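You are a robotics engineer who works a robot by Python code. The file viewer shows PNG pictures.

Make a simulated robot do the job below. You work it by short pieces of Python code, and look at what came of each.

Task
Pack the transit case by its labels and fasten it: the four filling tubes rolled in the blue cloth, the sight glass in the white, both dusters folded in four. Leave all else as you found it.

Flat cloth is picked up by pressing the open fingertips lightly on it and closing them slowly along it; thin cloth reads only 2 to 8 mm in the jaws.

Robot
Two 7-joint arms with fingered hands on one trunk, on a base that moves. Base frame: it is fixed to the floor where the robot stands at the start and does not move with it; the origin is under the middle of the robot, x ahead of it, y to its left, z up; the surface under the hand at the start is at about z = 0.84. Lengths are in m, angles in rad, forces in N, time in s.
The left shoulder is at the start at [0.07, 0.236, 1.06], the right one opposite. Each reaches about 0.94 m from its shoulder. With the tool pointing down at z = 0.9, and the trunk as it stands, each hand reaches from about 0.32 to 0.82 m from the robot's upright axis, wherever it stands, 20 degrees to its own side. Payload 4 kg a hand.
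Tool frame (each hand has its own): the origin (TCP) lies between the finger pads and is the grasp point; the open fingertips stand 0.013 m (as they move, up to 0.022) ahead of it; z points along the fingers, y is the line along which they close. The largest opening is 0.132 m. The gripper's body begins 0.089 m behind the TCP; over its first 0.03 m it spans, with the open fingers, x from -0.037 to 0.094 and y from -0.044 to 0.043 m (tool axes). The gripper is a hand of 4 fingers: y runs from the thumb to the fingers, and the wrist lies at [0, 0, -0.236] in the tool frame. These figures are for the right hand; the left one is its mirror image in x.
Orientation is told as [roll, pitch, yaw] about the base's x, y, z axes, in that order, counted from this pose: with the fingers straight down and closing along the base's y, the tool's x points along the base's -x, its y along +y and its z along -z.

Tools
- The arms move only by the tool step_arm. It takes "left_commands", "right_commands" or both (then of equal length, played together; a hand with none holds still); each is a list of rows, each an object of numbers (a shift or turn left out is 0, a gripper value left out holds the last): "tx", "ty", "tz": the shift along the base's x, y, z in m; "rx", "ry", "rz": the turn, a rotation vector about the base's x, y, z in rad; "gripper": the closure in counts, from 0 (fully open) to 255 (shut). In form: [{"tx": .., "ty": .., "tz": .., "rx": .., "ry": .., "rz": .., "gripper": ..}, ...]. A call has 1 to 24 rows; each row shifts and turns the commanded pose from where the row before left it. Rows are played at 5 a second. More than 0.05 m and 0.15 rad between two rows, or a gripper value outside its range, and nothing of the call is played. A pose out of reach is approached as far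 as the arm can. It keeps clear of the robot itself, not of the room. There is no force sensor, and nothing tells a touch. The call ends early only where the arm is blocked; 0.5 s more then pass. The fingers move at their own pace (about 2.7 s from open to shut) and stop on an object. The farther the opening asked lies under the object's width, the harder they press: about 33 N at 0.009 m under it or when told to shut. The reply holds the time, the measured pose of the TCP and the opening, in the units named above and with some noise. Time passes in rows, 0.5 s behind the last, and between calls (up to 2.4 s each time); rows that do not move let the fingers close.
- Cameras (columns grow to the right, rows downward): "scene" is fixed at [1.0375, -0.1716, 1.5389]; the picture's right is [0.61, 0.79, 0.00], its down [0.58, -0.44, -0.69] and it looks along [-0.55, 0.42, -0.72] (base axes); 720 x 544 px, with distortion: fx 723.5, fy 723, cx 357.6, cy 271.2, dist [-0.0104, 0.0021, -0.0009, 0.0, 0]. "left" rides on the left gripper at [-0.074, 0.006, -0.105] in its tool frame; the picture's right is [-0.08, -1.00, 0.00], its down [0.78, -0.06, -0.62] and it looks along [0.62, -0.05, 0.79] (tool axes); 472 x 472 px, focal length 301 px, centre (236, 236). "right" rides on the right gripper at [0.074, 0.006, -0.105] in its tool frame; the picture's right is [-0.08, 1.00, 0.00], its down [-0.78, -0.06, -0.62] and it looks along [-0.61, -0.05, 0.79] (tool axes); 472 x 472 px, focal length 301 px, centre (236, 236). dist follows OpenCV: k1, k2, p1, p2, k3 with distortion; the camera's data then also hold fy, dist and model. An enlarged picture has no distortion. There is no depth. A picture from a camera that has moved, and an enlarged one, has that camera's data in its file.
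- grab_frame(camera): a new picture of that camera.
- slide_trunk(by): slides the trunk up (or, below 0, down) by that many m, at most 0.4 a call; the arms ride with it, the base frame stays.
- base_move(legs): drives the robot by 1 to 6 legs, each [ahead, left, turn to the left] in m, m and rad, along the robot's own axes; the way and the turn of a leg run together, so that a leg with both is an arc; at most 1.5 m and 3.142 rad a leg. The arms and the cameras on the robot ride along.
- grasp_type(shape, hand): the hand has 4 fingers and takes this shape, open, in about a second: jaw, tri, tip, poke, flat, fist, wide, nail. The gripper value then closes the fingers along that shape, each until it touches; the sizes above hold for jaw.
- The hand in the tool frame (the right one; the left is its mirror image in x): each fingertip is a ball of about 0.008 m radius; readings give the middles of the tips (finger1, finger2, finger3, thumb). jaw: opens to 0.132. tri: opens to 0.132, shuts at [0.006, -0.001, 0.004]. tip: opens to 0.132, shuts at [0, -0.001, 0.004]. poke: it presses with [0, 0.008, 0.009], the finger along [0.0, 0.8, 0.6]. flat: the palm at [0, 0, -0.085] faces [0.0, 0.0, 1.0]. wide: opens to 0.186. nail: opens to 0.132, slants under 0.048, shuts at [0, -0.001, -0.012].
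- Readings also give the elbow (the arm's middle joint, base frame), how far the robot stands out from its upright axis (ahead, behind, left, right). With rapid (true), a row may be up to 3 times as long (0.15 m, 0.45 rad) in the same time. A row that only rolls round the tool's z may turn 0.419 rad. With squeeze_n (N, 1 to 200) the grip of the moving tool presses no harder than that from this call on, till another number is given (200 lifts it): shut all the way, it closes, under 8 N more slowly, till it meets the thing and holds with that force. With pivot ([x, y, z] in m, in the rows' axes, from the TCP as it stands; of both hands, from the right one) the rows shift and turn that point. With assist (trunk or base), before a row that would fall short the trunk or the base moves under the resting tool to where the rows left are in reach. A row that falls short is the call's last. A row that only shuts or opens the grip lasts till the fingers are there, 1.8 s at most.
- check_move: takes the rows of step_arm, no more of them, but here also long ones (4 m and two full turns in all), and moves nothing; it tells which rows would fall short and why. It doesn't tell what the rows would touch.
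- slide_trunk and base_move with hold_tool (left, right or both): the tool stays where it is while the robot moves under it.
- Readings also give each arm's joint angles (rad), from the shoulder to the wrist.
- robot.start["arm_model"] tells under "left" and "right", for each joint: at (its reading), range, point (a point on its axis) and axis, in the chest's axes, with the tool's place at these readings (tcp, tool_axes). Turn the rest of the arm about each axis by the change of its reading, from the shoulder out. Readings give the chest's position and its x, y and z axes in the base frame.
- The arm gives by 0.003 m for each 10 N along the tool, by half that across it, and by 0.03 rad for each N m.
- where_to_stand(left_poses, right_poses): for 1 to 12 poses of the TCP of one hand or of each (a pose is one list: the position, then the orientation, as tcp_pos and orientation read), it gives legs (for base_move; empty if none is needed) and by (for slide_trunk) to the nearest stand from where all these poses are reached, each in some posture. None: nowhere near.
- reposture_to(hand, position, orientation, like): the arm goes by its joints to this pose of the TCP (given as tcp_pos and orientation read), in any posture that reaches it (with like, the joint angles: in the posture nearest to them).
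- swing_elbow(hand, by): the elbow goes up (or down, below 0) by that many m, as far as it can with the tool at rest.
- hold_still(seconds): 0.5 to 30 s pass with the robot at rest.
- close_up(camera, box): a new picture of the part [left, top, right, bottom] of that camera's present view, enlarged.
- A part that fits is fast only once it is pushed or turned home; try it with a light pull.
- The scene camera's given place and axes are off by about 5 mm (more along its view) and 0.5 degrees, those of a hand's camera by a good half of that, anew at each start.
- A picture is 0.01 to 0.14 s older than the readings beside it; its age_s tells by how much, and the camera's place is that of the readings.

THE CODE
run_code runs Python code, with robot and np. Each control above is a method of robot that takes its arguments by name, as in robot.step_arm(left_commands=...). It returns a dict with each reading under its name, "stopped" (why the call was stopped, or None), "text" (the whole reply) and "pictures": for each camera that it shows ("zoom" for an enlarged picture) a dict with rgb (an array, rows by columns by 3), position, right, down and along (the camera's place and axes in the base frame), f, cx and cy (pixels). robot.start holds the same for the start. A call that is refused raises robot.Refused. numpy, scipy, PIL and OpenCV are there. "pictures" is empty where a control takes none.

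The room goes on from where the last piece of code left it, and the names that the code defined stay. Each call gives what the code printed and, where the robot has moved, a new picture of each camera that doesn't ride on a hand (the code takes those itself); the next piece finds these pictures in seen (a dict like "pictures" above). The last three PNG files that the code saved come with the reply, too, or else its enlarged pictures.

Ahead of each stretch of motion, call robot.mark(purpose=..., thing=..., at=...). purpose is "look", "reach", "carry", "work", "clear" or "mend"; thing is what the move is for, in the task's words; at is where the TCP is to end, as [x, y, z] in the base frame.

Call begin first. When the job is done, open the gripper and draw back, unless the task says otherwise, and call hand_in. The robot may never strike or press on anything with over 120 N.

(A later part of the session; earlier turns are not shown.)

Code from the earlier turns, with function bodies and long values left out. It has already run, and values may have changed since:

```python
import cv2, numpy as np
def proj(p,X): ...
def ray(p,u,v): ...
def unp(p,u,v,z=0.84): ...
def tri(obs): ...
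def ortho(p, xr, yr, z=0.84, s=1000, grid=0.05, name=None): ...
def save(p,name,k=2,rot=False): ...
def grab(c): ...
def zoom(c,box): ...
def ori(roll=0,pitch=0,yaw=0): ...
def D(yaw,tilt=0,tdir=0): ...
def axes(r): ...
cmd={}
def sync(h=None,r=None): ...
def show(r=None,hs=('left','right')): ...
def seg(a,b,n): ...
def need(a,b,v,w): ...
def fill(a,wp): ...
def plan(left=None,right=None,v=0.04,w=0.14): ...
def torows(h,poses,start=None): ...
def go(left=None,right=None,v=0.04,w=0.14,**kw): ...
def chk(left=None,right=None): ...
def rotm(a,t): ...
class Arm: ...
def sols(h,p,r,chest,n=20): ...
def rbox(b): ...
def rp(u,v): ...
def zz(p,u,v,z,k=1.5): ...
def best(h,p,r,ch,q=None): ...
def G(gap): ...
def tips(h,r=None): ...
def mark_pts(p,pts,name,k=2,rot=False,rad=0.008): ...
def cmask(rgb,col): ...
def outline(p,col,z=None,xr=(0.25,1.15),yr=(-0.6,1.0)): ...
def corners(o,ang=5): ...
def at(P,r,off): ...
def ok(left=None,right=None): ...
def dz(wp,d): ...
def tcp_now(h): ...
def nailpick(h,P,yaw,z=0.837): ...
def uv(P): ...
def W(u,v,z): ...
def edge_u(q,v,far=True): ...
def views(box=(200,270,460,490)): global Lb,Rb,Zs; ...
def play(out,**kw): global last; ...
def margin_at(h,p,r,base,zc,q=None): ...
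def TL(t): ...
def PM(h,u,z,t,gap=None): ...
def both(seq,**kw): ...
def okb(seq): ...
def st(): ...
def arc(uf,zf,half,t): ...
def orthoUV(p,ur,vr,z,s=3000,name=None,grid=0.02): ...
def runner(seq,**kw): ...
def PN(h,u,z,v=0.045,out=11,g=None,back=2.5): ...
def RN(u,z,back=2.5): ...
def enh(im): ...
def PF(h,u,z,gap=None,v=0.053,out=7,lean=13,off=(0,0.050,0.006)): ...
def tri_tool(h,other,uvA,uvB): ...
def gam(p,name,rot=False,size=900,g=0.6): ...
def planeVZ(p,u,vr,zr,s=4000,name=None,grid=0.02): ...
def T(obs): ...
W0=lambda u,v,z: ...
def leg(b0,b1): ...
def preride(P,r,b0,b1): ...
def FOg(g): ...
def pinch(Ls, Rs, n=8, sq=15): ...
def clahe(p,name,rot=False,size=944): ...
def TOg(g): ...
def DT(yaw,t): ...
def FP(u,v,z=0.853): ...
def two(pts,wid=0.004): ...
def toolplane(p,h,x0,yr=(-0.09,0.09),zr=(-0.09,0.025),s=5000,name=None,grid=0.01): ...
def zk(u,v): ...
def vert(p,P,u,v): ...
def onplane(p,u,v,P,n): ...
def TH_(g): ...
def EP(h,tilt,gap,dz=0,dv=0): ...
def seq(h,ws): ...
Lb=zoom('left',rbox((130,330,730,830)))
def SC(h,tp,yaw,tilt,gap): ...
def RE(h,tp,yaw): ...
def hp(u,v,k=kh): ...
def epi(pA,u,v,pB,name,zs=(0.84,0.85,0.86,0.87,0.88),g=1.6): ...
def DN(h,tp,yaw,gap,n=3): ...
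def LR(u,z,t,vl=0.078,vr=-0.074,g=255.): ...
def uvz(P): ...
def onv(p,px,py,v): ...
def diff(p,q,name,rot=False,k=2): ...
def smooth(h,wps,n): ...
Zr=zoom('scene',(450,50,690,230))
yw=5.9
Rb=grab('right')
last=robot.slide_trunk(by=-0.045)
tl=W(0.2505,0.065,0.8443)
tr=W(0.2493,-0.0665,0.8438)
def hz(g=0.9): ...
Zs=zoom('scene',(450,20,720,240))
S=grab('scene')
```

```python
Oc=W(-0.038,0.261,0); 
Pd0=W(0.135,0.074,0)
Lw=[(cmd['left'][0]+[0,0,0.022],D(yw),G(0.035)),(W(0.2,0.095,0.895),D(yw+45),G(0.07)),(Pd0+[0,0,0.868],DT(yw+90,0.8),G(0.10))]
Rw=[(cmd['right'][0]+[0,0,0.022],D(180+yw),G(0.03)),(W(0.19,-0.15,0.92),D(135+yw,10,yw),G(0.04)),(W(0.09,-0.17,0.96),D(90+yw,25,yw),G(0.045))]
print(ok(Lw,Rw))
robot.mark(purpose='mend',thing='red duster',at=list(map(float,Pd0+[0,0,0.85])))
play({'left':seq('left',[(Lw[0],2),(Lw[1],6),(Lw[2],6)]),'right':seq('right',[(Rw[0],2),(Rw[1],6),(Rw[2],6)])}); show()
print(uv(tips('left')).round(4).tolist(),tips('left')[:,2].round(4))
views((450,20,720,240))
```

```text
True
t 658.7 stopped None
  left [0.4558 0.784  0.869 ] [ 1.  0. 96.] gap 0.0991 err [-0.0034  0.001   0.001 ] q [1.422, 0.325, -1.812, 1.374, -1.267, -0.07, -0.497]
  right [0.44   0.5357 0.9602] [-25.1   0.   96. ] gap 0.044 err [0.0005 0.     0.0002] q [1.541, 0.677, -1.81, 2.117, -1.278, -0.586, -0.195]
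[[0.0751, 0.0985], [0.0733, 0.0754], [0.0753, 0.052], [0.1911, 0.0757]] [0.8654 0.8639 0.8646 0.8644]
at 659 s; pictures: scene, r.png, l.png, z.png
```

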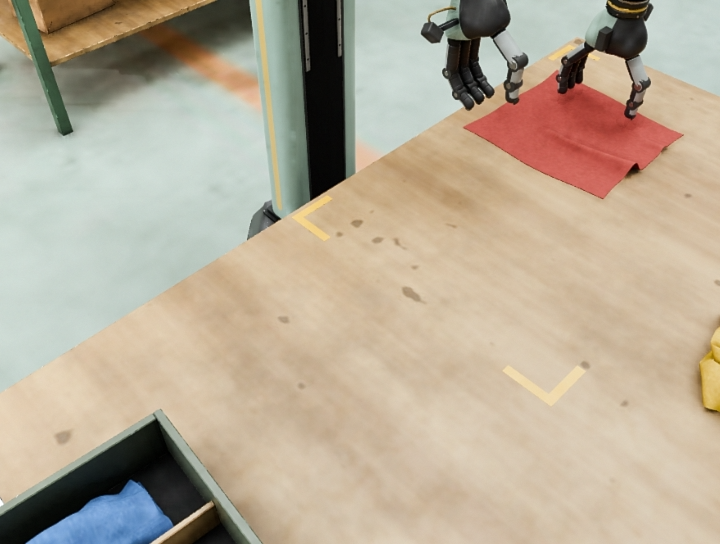

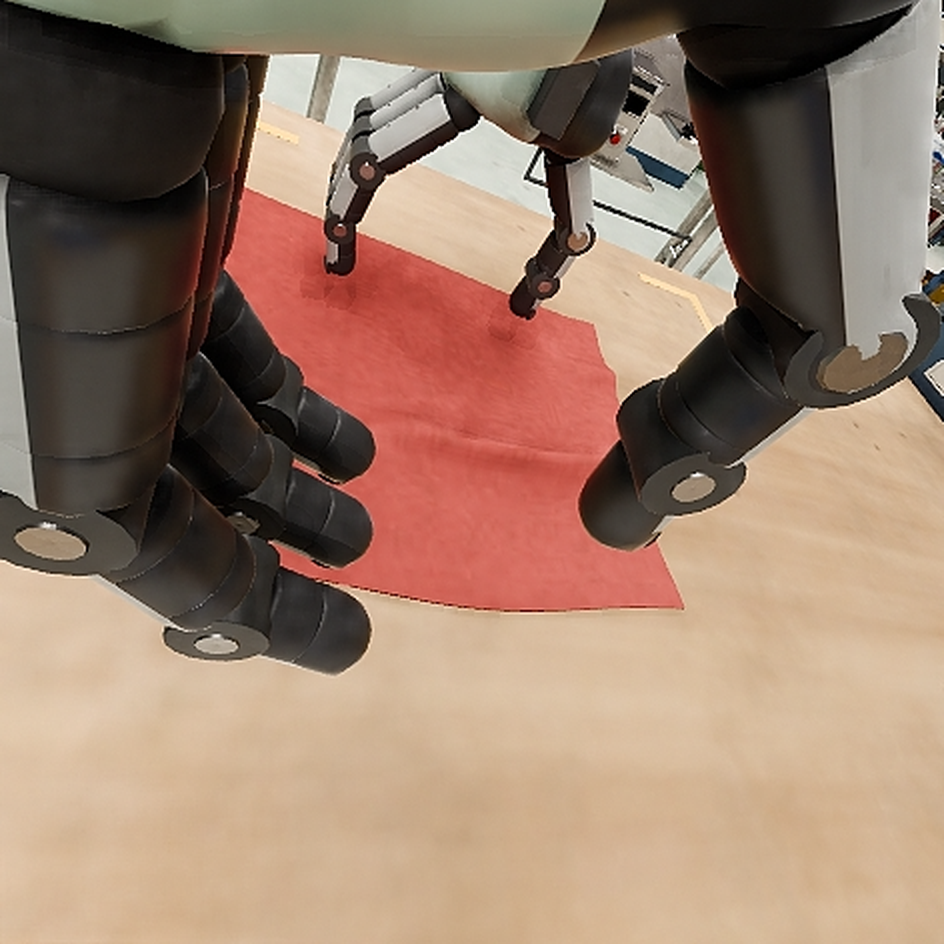

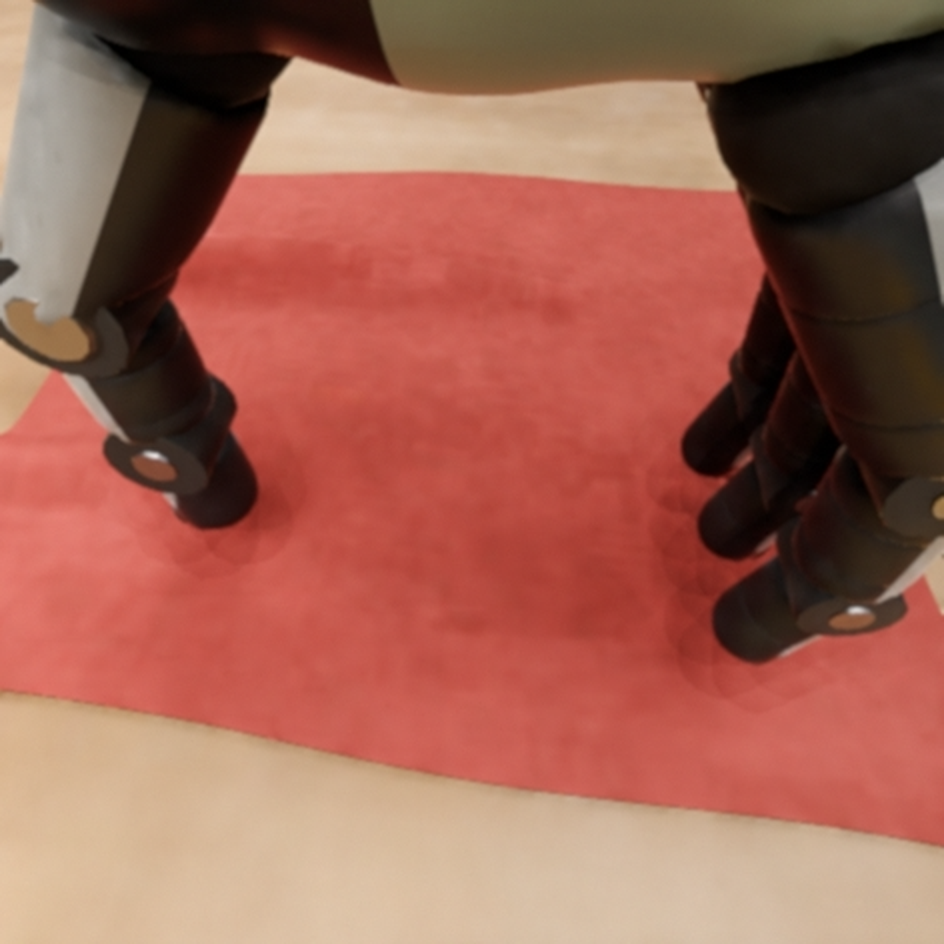

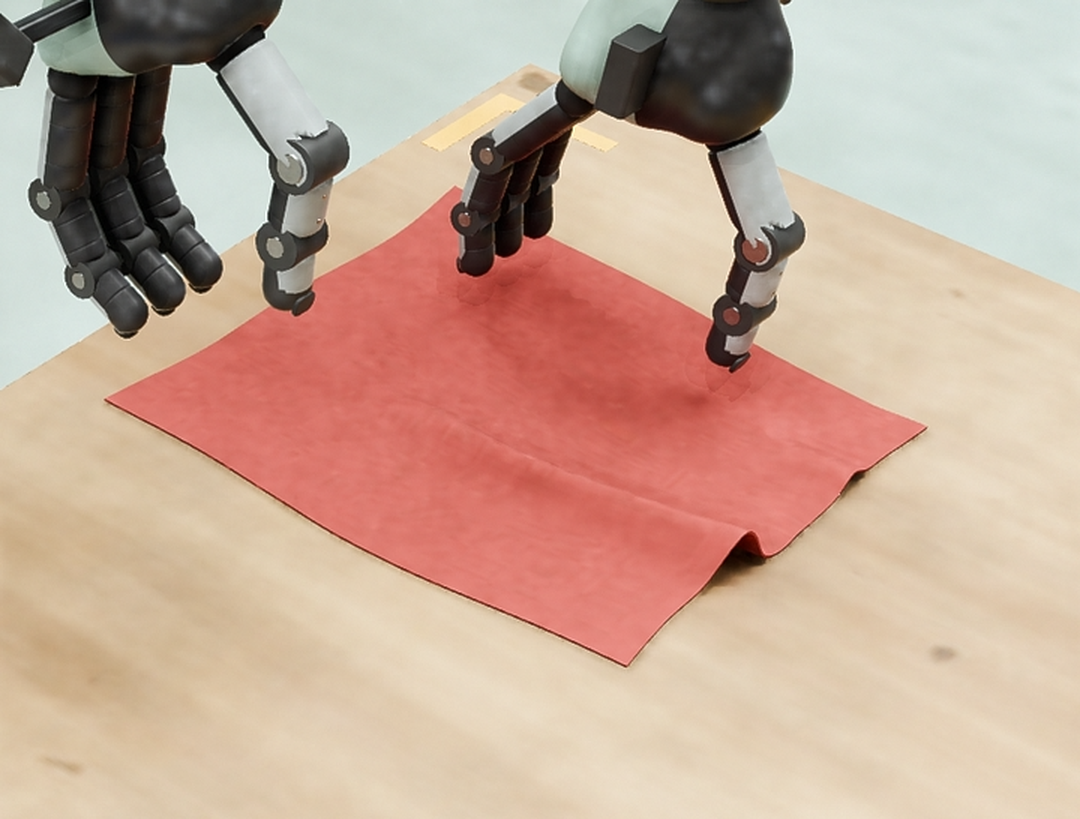

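```python
rd=DT(yw+90,0.8); g=G(0.10)
robot.mark(purpose='work',thing='red duster',at=list(map(float,W(0.058,0.233,0.8495))))
play({'left':seq('left',[((Pd0+[0,0,0.8492],rd,g),3),((W(0.13,0.094,0.8492),rd,g),2),((W(0.10,0.17,0.8492),rd,g),5)])}); show(hs=('left',))
print(uv(tips('left')).round(4).tolist(),tips('left')[:,2].round(4))
Zs=zoom('scene',(450,20,720,240)); save(Zs,'z.png',k=1.5)
orthoUV(Zs,(-0.1,0.32),(-0.12,0.34),0.84,2000,'o.png')
```

```text
t 661.1 stopped None
  left [0.4121 0.8737 0.8536] [ 0.6 -0.1 96. ] gap 0.1 err [-0.0024 -0.0012  0.0044] q [1.398, 0.597, -1.834, 1.6, -1.218, -0.148, -0.555]
[[0.0395, 0.1922], [0.0386, 0.1692], [0.0391, 0.1464], [0.1577, 0.1692]] [0.8486 0.8496 0.8491 0.8498]
at 661 s; pictures: scene, z.png, o.png
```

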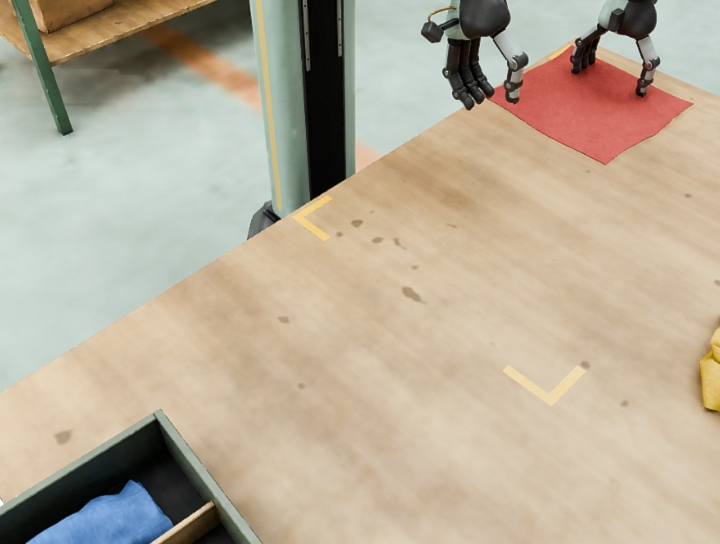

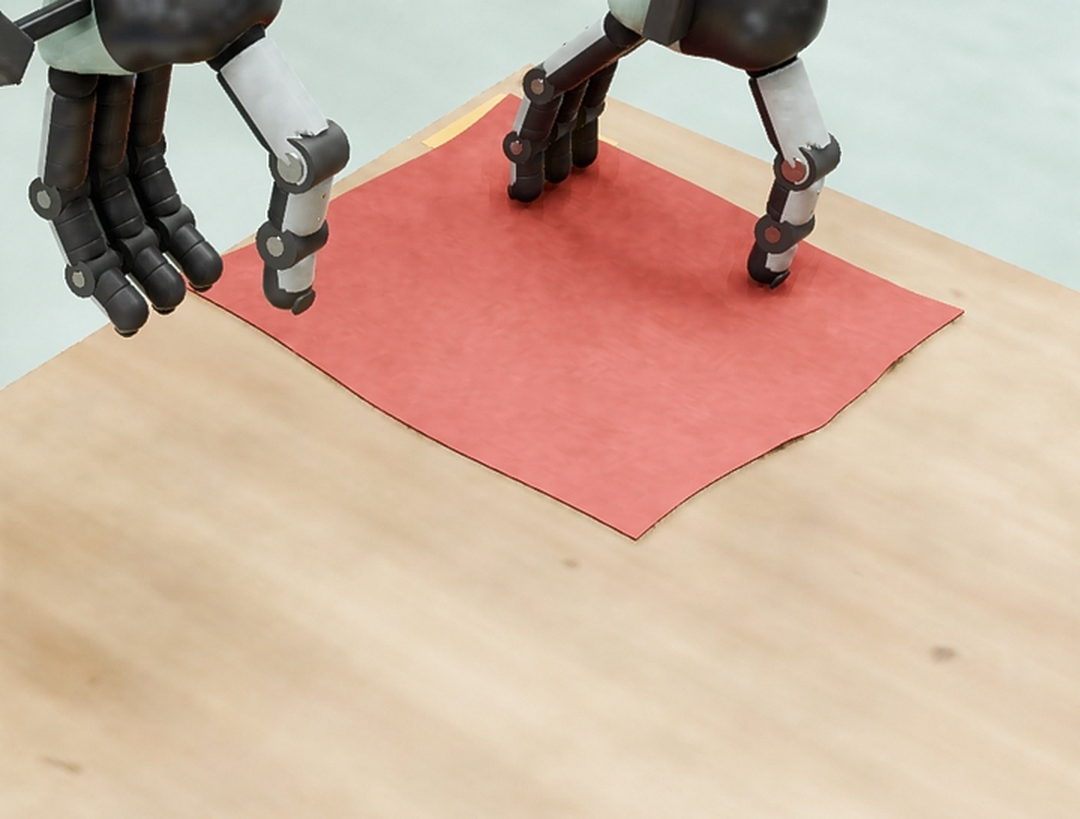

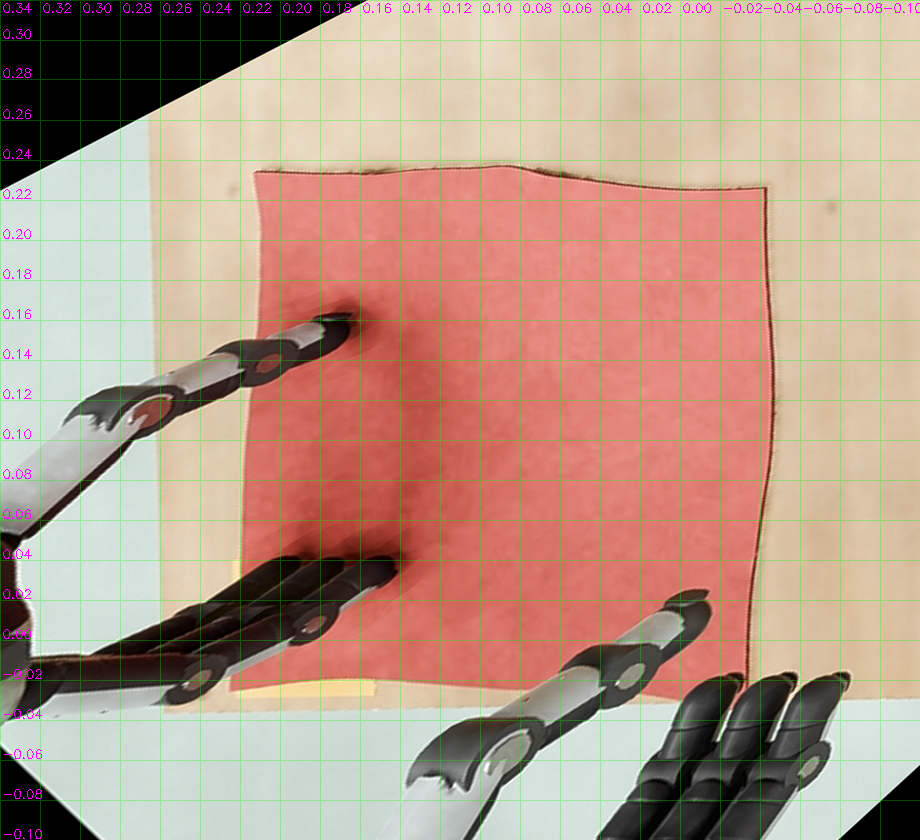

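```python
rd2=DT(yw+93.8,0.8)
robot.mark(purpose='work',thing='red duster',at=list(map(float,W(0.056,0.244,0.8495))))
play({'left':smooth('left',[(W(0.0555,0.2445,0.8497),rd2,g)],7)}); show(hs=('left',))
print(uv(tips('left')).round(4).tolist(),tips('left')[:,2].round(4))
O=Oc.copy(); O[2]=0; yw=7.2
ub=np.array([np.cos(np.radians(yw)),np.sin(np.radians(yw)),0]); vb=np.array([-ub[1],ub[0],0])
Zs=zoom('scene',(460,0,720,200)); save(Zs,'z.png',k=1.5)
orthoUV(Zs,(-0.08,0.30),(-0.30,0.08),0.84,2400,'o.png'); print(O)
```

```text
t 662.9 stopped None
  left [0.3609 0.9436 0.8542] [ 0.5  0.  99.6] gap 0.1001 err [-0.0017 -0.0008  0.0045] q [1.403, 0.836, -1.868, 1.792, -1.185, -0.195, -0.553]
[[-0.0056, 0.2633], [-0.0051, 0.2403], [-0.0031, 0.2176], [0.1131, 0.2475]] [0.8491 0.8501 0.8497 0.8503]
[0.2679 0.9512 0.    ]
at 663 s; pictures: scene, z.png, o.png
```

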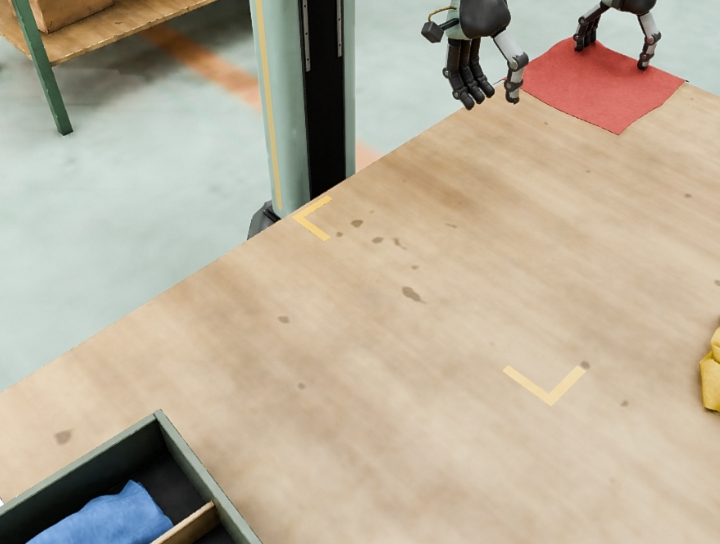

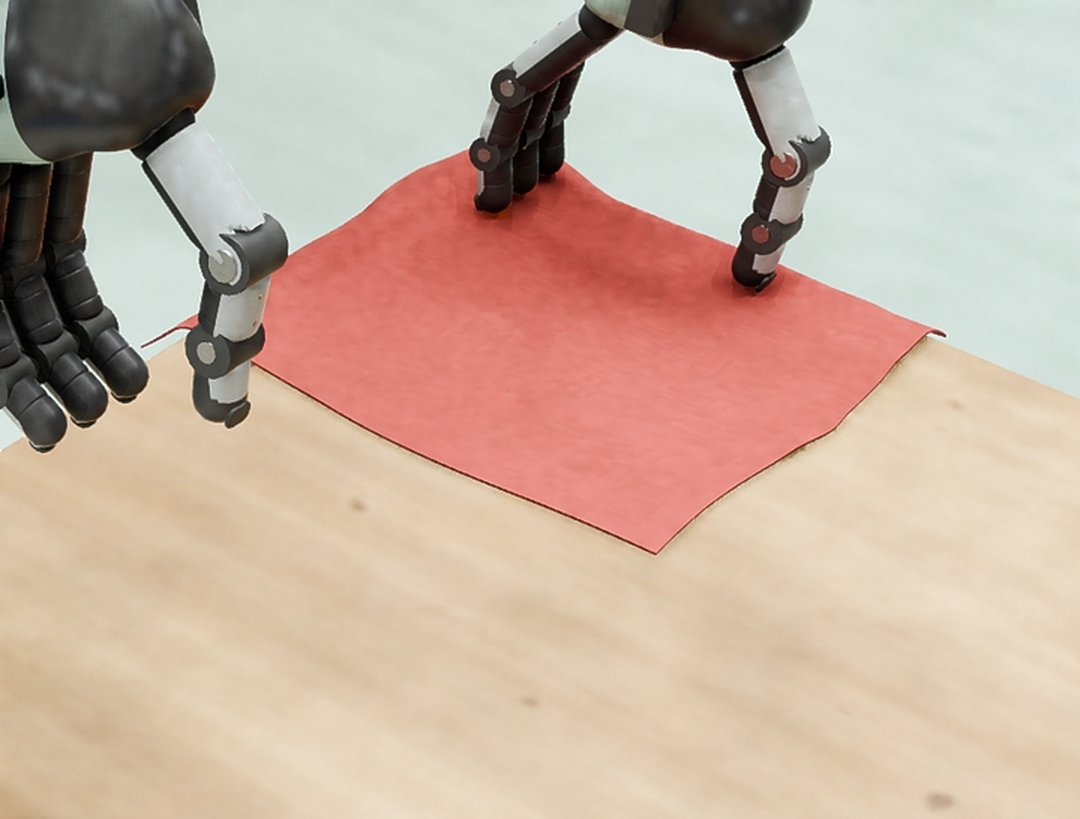

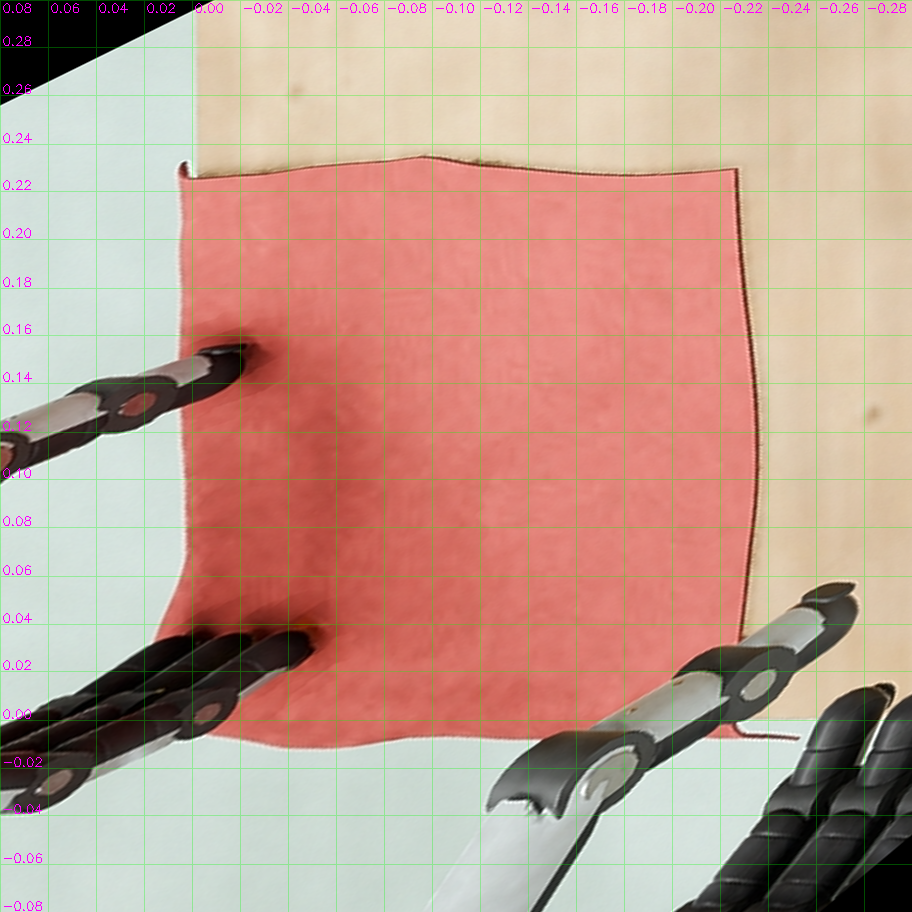

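```python
qL=np.array(last['left_joint angles']); qR=np.array(last['right_joint angles'])
def HP(phi): return D(yw+90,phi,yw)
print(uv(np.array(last['robot x, y, heading'])))
for zc in (1.25,1.33):
  for ubase in (-0.46,-0.50,-0.54,-0.58,-0.62):
    b=[*W(ubase,-0.10,0)[:2],np.radians(yw)]; row=[]
    for h,q0,v in (('left',qL,0.0),):
        q=q0.copy(); ms=[]
        for u,z,t in ((-0.06,0.90,45),(-0.06,0.83,70),(-0.016,0.84,70),(0.02,0.90,55),(0.10,0.945,30),(0.17,0.91,5),(0.21,0.865,-15)):
            q,m=margin_at(h,W(u,v,z),HP(t),b,zc,q); ms.append(round(float(m),2))
        row.append(ms)
    print(zc,ubase,row)
for ubase in (-0.34,-0.38,-0.42):
    b=[*W(ubase,-0.10,0)[:2],np.radians(yw)]; q=qL.copy(); ms=[]
    for u,z,t in ((0.10,0.945,30),(0.17,0.91,5),(0.21,0.865,-15),(0.22,0.865,-25)):
        q,m=margin_at('left',W(u,0,z),HP(t),b,1.33,q); ms.append(round(float(m),2))
    print(ubase,ms)
```

```text
[-0.3911 -0.2615]
1.25 -0.46 [[-0.0, -0.12, -0.1, -0.0, 0.3, 0.26, -0.06]]
1.25 -0.5 [[0.08, -0.1, -0.09, 0.03, 0.31, 0.23, -0.09]]
1.25 -0.54 [[0.14, -0.09, -0.08, 0.2, 0.27, 0.21, -0.16]]
1.25 -0.58 [[0.17, 0.27, 0.23, 0.52, 0.28, -0.01, -0.21]]
1.25 -0.62 [[0.22, 0.2, 0.06, 0.63, 0.3, -0.06, -0.27]]
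1.33 -0.46 [[0.21, 0.0, 0.09, 0.4, 0.25, 0.26, -0.07]]
1.33 -0.5 [[0.29, 0.09, 0.21, 0.4, 0.31, 0.24, -0.13]]
1.33 -0.54 [[0.38, 0.19, 0.12, 0.35, 0.31, 0.3, -0.16]]
1.33 -0.58 [[0.48, 0.08, -0.0, 0.4, 0.34, -0.03, -0.23]]
1.33 -0.62 [[0.57, -0.0, -0.02, 0.51, 0.37, -0.07, -0.27]]
-0.34 [0.21, 0.29, 0.21, -0.01]
-0.38 [0.23, 0.29, 0.23, -0.05]
-0.42 [0.25, 0.28, -0.03, -0.11]
at 663 s; pictures: none, as the robot has not moved
```

```python
robot.mark(purpose='reach',thing='red duster',at=list(map(float,W(-0.016,0.0,0.84))))
play({'left':seq('left',[((cmd['left'][0]+[0,0,0.025],rd2,G(0.095)),2),((W(0.06,-0.012,0.905),HP(14),G(0.06)),3)])})
b0=np.array(last['robot x, y, heading']); b1=np.array([*W(-0.505,-0.10,0)[:2],np.radians(yw)])
last=robot.base_move(legs=[leg(b0,b1)],hold_tool='left'); sync('left'); sync('right')
print(last['robot x, y, heading'],last['chest position'],uv(np.array(last['robot x, y, heading'])))
Lw=[(W(-0.03,-0.004,0.905),HP(40),G(0.05)),(W(-0.062,-0.002,0.865),HP(58),G(0.05)),(W(-0.062,-0.002,0.83),HP(65),G(0.05))]
Rw=[(W(-0.04,-0.215,0.915),HP(42),G(0.05)),(W(-0.062,-0.2,0.865),HP(58),G(0.05)),(W(-0.062,-0.2,0.83),HP(65),G(0.05))]
r_ok=ok(Lw,Rw); print(r_ok); assert r_ok is True
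play({'left':smooth('left',Lw,11),'right':smooth('right',Rw,11)}); show()
for h in('left','right'): print(uv(tips(h)).round(4).tolist(),tips(h)[:,2].round(4))
views((440,0,700,200))
```

```text
[-0.2192, 0.7827, 0.123] [-0.2152, 0.7846, 1.3316] [-0.5044 -0.1061]
left hand would fall short: row 2, 3 (row 2: the arm would meet the other arm; short by 0.034 m and 0.209 rad; another posture of the arm reaches the 
Traceback (most recent call last):
  File "code254", line 8, in <module>
    r_ok=ok(Lw,Rw); print(r_ok); assert r_ok is True
                                        ^^^^^^^^^^^^
AssertionError
at 670 s; pictures: scene
```

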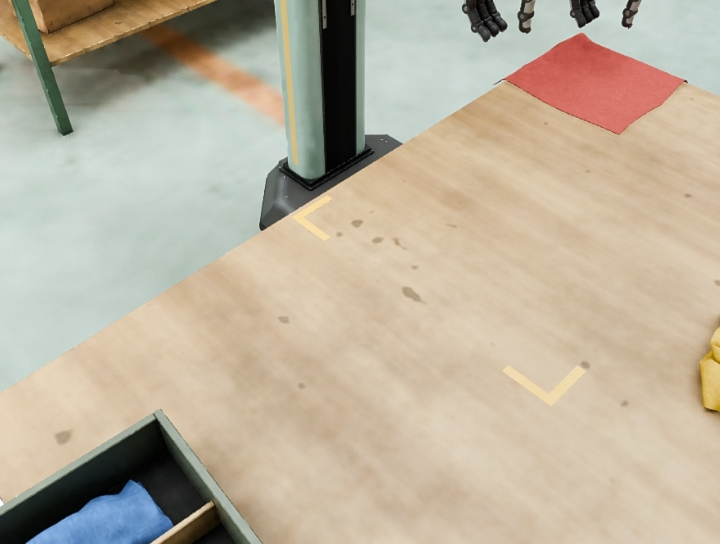

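```python
show(); r=chk(Lw,Rw)
def HP(phi,d=0): return D(yw+90+d,phi,yw+d)
for phi,dl,dr in ((65,-10,5),(65,-18,8),(55,0,0),(55,-10,5),(55,-18,8),(60,-14,8)):
    Lw=[(W(-0.03,-0.004,0.905),HP(40,dl*.7),G(0.05)),(W(-0.062,-0.002,0.865),HP(phi-5,dl),G(0.05)),(W(-0.062,-0.002,0.83),HP(phi,dl),G(0.05)),(W(-0.012,-0.002,0.835),HP(phi,dl),G(0.05))]
    Rw=[(W(-0.04,-0.215,0.915),HP(42,dr*.7),G(0.05)),(W(-0.062,-0.2,0.865),HP(phi-5,dr),G(0.05)),(W(-0.062,-0.2,0.83),HP(phi,dr),G(0.05)),(W(-0.012,-0.2,0.835),HP(phi,dr),G(0.05))]
    print(phi,dl,dr,ok(Lw,Rw))
```

```text
t 669.8 stopped None
  left [0.3279 0.9444 0.9068] [-13.5  -0.1  97.2] gap 0.0595 err [0. 0. 0.] q [1.464, 0.417, -1.789, 1.649, -1.234, -0.346, -0.36]
  right [0.3084 0.6979 0.9603] [-25.   -0.2  98.4] gap 0.044 err [0. 0. 0.] q [1.543, 0.677, -1.808, 2.119, -1.281, -0.583, -0.192]
left hand would fall short: row 2, 3 (row 2: the arm would meet the other arm; short by 0.034 m and 0.209 rad; another posture of the arm reaches the last pose; with assist the robot looks for a place from which the rows are in reach)
right hand would fall short: row 2, 3 (row 2: joint 3, 5 at its end (1 is at the shoulder); short by 0.033 m and 0.157 rad; another posture of the arm reaches the last pose; with assist the robot looks for a place from which the rows are in reach)
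left fingertips at the last pose, as now bent (base frame): [[0.192, 0.964, 0.793], [0.195, 0.941, 0.793], [0.199, 0.918, 0.794], [0.226, 0.945, 0.864]]
right fingertips at the last pose, as now bent (base frame): [[0.227, 0.721, 0.8], [0.224, 0.744, 0.8], [0.221, 0.767, 0.801], [0.249, 0.747, 0.858]]
65 -10 5 left hand would fall short: row 4 (row 4: joint 3, 5 at its end (1 is at the shoulder); short by 0.005 m and 0.0 rad; another posture of the arm reach
65 -18 8 True
55 0 0 left hand would fall short: row 2, 3, 4 (row 2: the arm would meet the other arm; short by 0.023 m and 0.087 rad; another posture of the arm reaches t
55 -10 5 left hand would fall short: row 3, 4 (row 3: joint 3, 5 at its end (1 is at the shoulder); short by 0.013 m and 0.035 rad; another posture of the arm 
55 -18 8 right hand would fall short: row 4 (row 4: joint 3 at its end (1 is at the shoulder); short by 0.032 m and 0.0 rad; another posture of the arm reaches
60 -14 8 left hand would fall short: row 2 (row 2: joint 3 at its end (1 is at the shoulder); short by 0.029 m and 0.157 rad; another posture of the arm reache
at 670 s; pictures: scene
```

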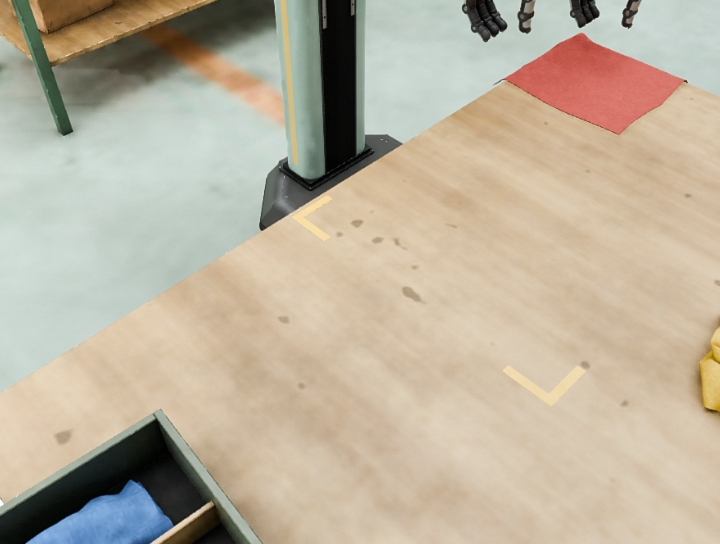

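```python
for phi in (40,46,52):
  for dl,dr in ((-10,6),(-18,10),(-25,14)):
    res=[]
    for dz in (0,-0.015):
        Lw=[(W(0.0,-0.004,0.905),HP(28,dl*.6),G(0.05)),(W(-0.04,-0.002,0.87),HP(phi-3,dl),G(0.05)),(W(-0.045,-0.002,0.83+dz),HP(phi,dl),G(0.05)),(W(0.008,-0.002,0.835+dz),HP(phi,dl),G(0.05)),(W(-0.01,-0.002,0.85),HP(phi,dl),G(0.05))]
        Rw=[(W(-0.02,-0.215,0.915),HP(33,dr*.6),G(0.05)),(W(-0.04,-0.2,0.87),HP(phi-3,dr),G(0.05)),(W(-0.045,-0.2,0.83+dz),HP(phi,dr),G(0.05)),(W(0.008,-0.2,0.835+dz),HP(phi,dr),G(0.05)),(W(-0.01,-0.2,0.85),HP(phi,dr),G(0.05))]
        o=ok(Lw,Rw); res.append(o if o is True else o[:95])
    print(phi,dl,dr,res)
```

```text
40 -10 6 [True, True]
40 -18 10 [True, True]
40 -25 14 [True, True]
46 -10 6 [True, True]
46 -18 10 [True, True]
46 -25 14 [True, True]
52 -10 6 ['left hand would fall short: row 2 (row 2: joint 3 at its end (1 is at the shoulder); short by 0', 'left hand would fall short: row 2 (row 2: joint 3 at its end (1 is at the shoulder); short by 0']
52 -18 10 [True, True]
52 -25 14 [True, True]
at 670 s; pictures: scene
```

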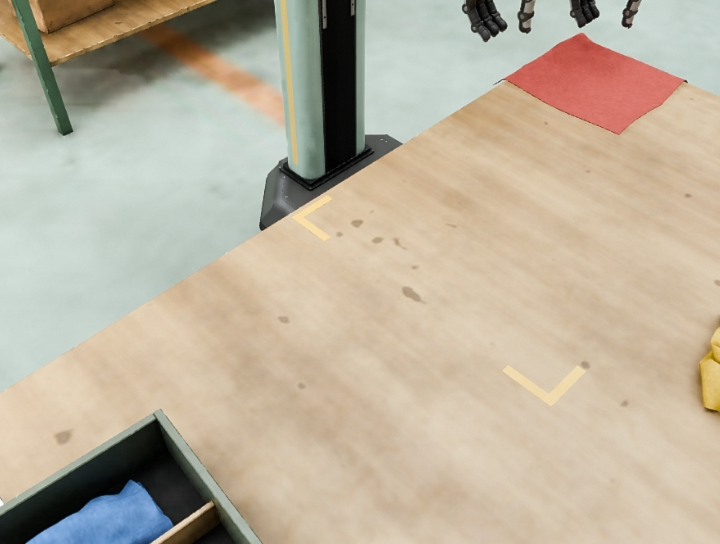

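```python
def FT(tp,r,gap): return (at(np.array(tp),r,[0,gap/2+0.008,0.005]),r,G(gap))
rl=HP(48,-17); rr_=HP(48,7)
Lw=[(W(0.0,-0.004,0.905),HP(28,-10),G(0.056)),FT(W(-0.06,0.0,0.845),HP(45,-17),0.056),FT(W(-0.055,0.0,0.808),rl,0.056)]
Rw=[(W(-0.015,-0.215,0.915),HP(33,4),G(0.056)),FT(W(-0.06,-0.2,0.845),HP(45,7),0.056),FT(W(-0.055,-0.2,0.808),rr_,0.056)]
r_ok=ok(Lw+[FT(W(-0.015,0,0.808),rl,0.056)],Rw+[FT(W(-0.015,-0.2,0.808),rr_,0.056)]); print(r_ok); assert r_ok is True
robot.mark(purpose='reach',thing='red duster',at=list(map(float,W(-0.013,0.0,0.845))))
play({'left':smooth('left',Lw,10),'right':smooth('right',Rw,10)}); show()
for h in('left','right'): print(uv(tips(h)).round(4).tolist(),tips(h)[:,2].round(4))
views((440,0,700,200))
```

```text
True
t 672.3 stopped None
  left [0.2332 0.941  0.8374] [-48.1   0.1  80.2] gap 0.0565 err [-0.0002  0.0001 -0.0007] q [1.326, 0.548, -2.567, 2.059, 0.639, -1.098, -1.578]
  right [0.2569 0.7529 0.837 ] [-47.9   0.1 104. ] gap 0.0547 err [-0.0012  0.002  -0.0011] q [1.464, 0.264, -2.494, 2.044, -0.476, -1.307, -0.279]
[[-0.0486, 0.0217], [-0.0547, 0.0006], [-0.0621, -0.0216], [-0.0082, -0.0139]] [0.8077 0.8067 0.8071 0.8634]
[[-0.053, -0.2209], [-0.0555, -0.1976], [-0.0581, -0.1748], [-0.0079, -0.1921]] [0.8075 0.8077 0.8074 0.8614]
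at 672 s; pictures: scene, r.png, l.png, z.png
```

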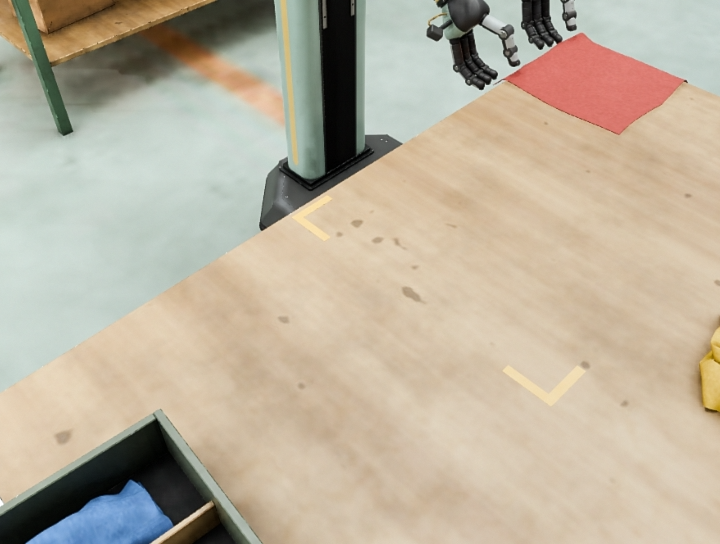

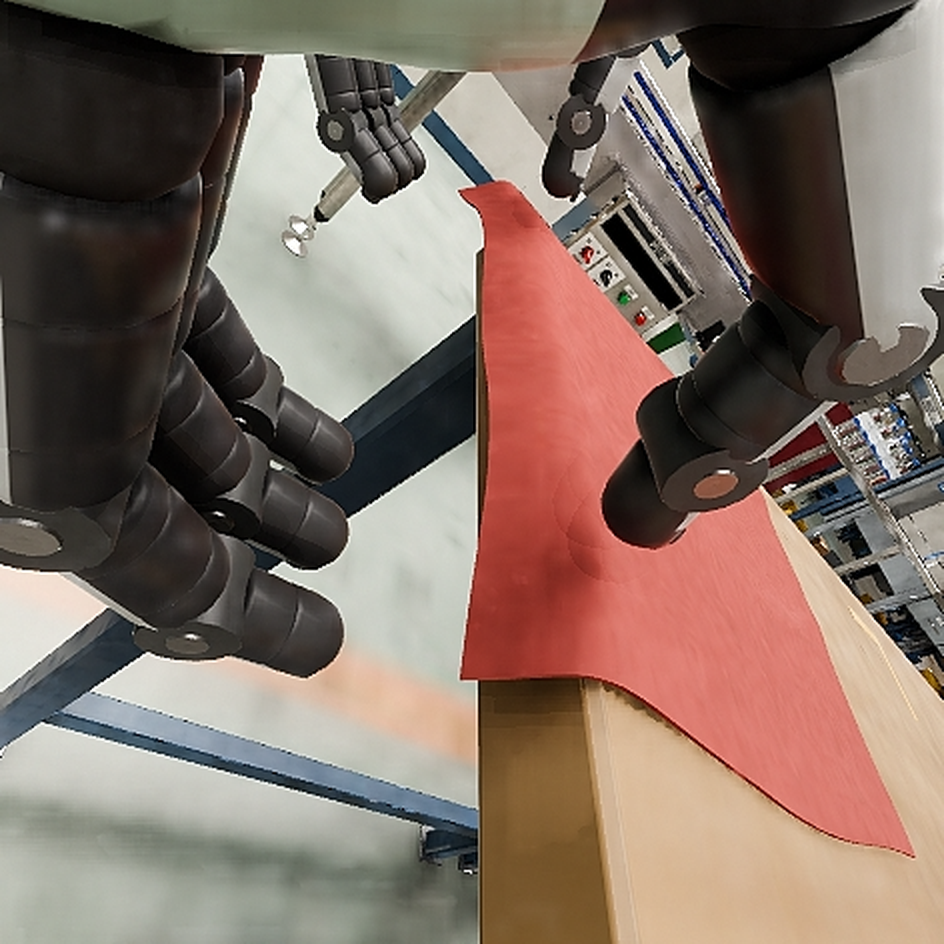

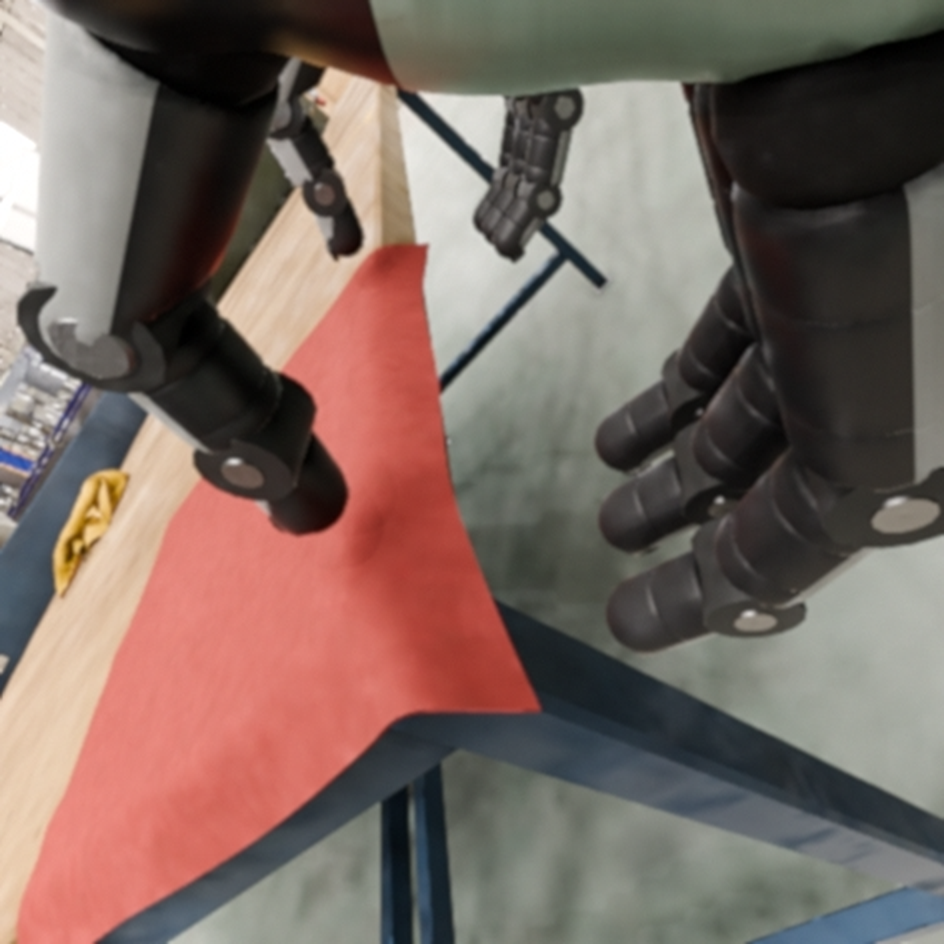

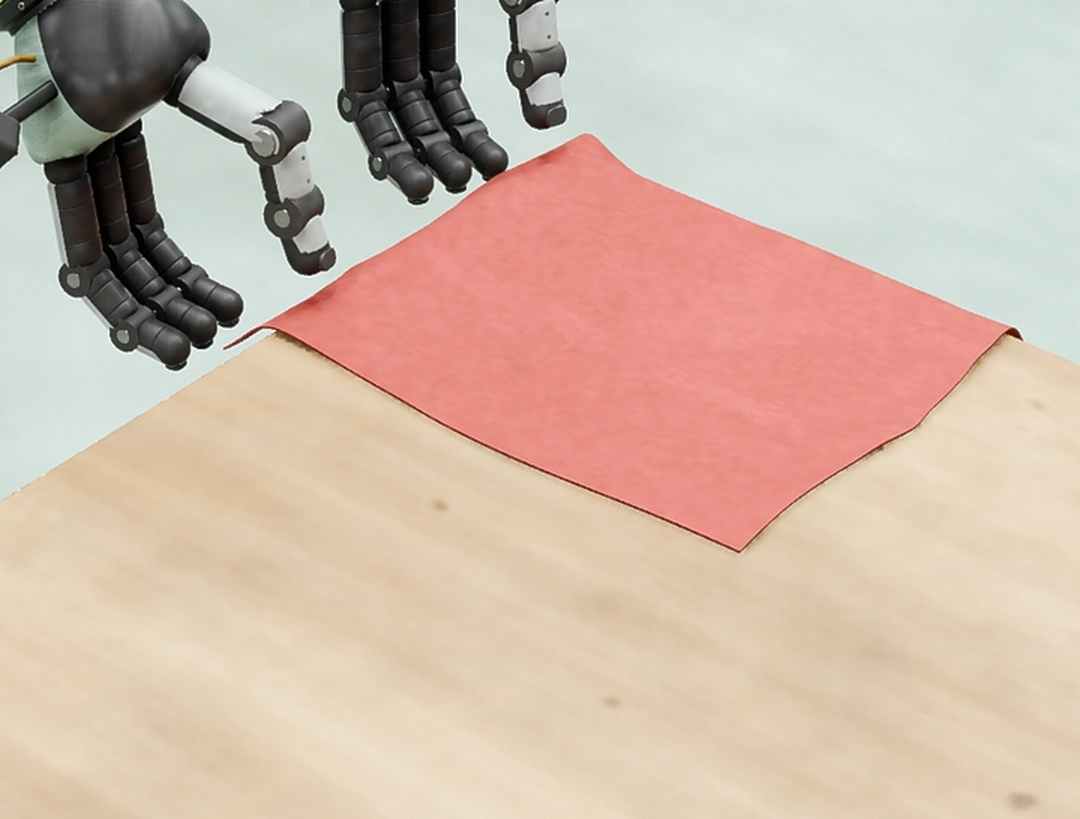

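```python
NR=T([(Rb,*rp(461,680)),(Lb,*rp(427,244)),(Zs,224/1.5,348/1.5)])
NL=T([(Rb,*rp(458,190)),(Lb,*rp(540,711))])
def onu(p,px,py,u):
    d=ray(p,px,py); o=p['position']; t=(u-(o-O)[:2]@ub[:2])/(d[:2]@ub[:2]); P=o+t*d; return np.r_[uv(P),P[2]].round(4)
print('top edge',uv(unp(Rb,*rp(598,800),0.837)).round(4),uv(unp(Rb,*rp(612,940),0.837)).round(4),' bottom',onu(Rb,*rp(478,800),0.0))
for q,v in (((478,540),-0.2),((488,400),-0.17)): print(onv(Rb,*rp(*q),v))
for q,v in (((490,585),0.0),((452,490),-0.03)): print(onv(Lb,*rp(*q),v))
```

```text
[0.2735 0.7226 0.8213] [-0.0231 -0.2275] [0.0005 0.0007 0.0008]
[0.2421 0.9807 0.8125] [-0.0218  0.0325] [0.0007 0.0007]
top edge [-0.001  -0.2482] [-0.0022 -0.269 ]  bottom [ 0.     -0.2426  0.8058]
[-0.0282 -0.2     0.8314]
[-0.0378 -0.17    0.8434]
[-0.0194  0.      0.8166]
[-0.0189 -0.03    0.8246]
at 672 s; pictures: none, as the robot has not moved
```

```python
Ls=[(FT(W(-0.04,0.004,0.799),rl,0.064),1),(FT(W(-0.012,0.006,0.799),rl,0.064),3),(FT(W(-0.013,0.006,0.826),rl,0.036),4),(FT(W(-0.018,0.006,0.838),rl,0.012),4)]
Rs=[(FT(W(-0.04,-0.203,0.806),rr_,0.056),1),(FT(W(-0.0135,-0.206,0.806),rr_,0.056),3),(FT(W(-0.0145,-0.206,0.828),rr_,0.034),4),(FT(W(-0.019,-0.206,0.838),rr_,0.012),4)]
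r_ok=ok([w for w,n in Ls],[w for w,n in Rs]); print(r_ok); assert r_ok is True
robot.mark(purpose='reach',thing='red duster',at=list(map(float,W(-0.013,0.0,0.845))))
play({'left':seq('left',Ls),'right':seq('right',Rs)},squeeze_n=15); show()
for h in('left','right'): print(uv(tips(h)).round(4).tolist(),tips(h)[:,2].round(4))
views((440,0,700,200))
```

```text
True
t 675.9 stopped None
  left [0.2546 0.9558 0.851 ] [-48.1   0.2  80.2] gap 0.011 err [-0.0002  0.0019 -0.0007] q [1.108, 0.785, -2.175, 2.065, 0.445, -0.997, -1.772]
  right [0.2825 0.7467 0.8517] [-48.1  -0.1 104.1] gap 0.0133 err [ 0.0022  0.0009 -0.    ] q [1.536, 0.297, -2.529, 2.049, -0.363, -1.246, -0.375]
[[-0.011, 0.0292], [-0.0165, 0.0074], [-0.0237, -0.0138], [-0.0005, 0.0029]] [0.8369 0.8387 0.8388 0.8606]
[[-0.0139, -0.2287], [-0.0175, -0.2055], [-0.0188, -0.1822], [0.0004, -0.2035]] [0.8386 0.8373 0.8391 0.8597]
at 676 s; pictures: scene, r.png, l.png, z.png
```

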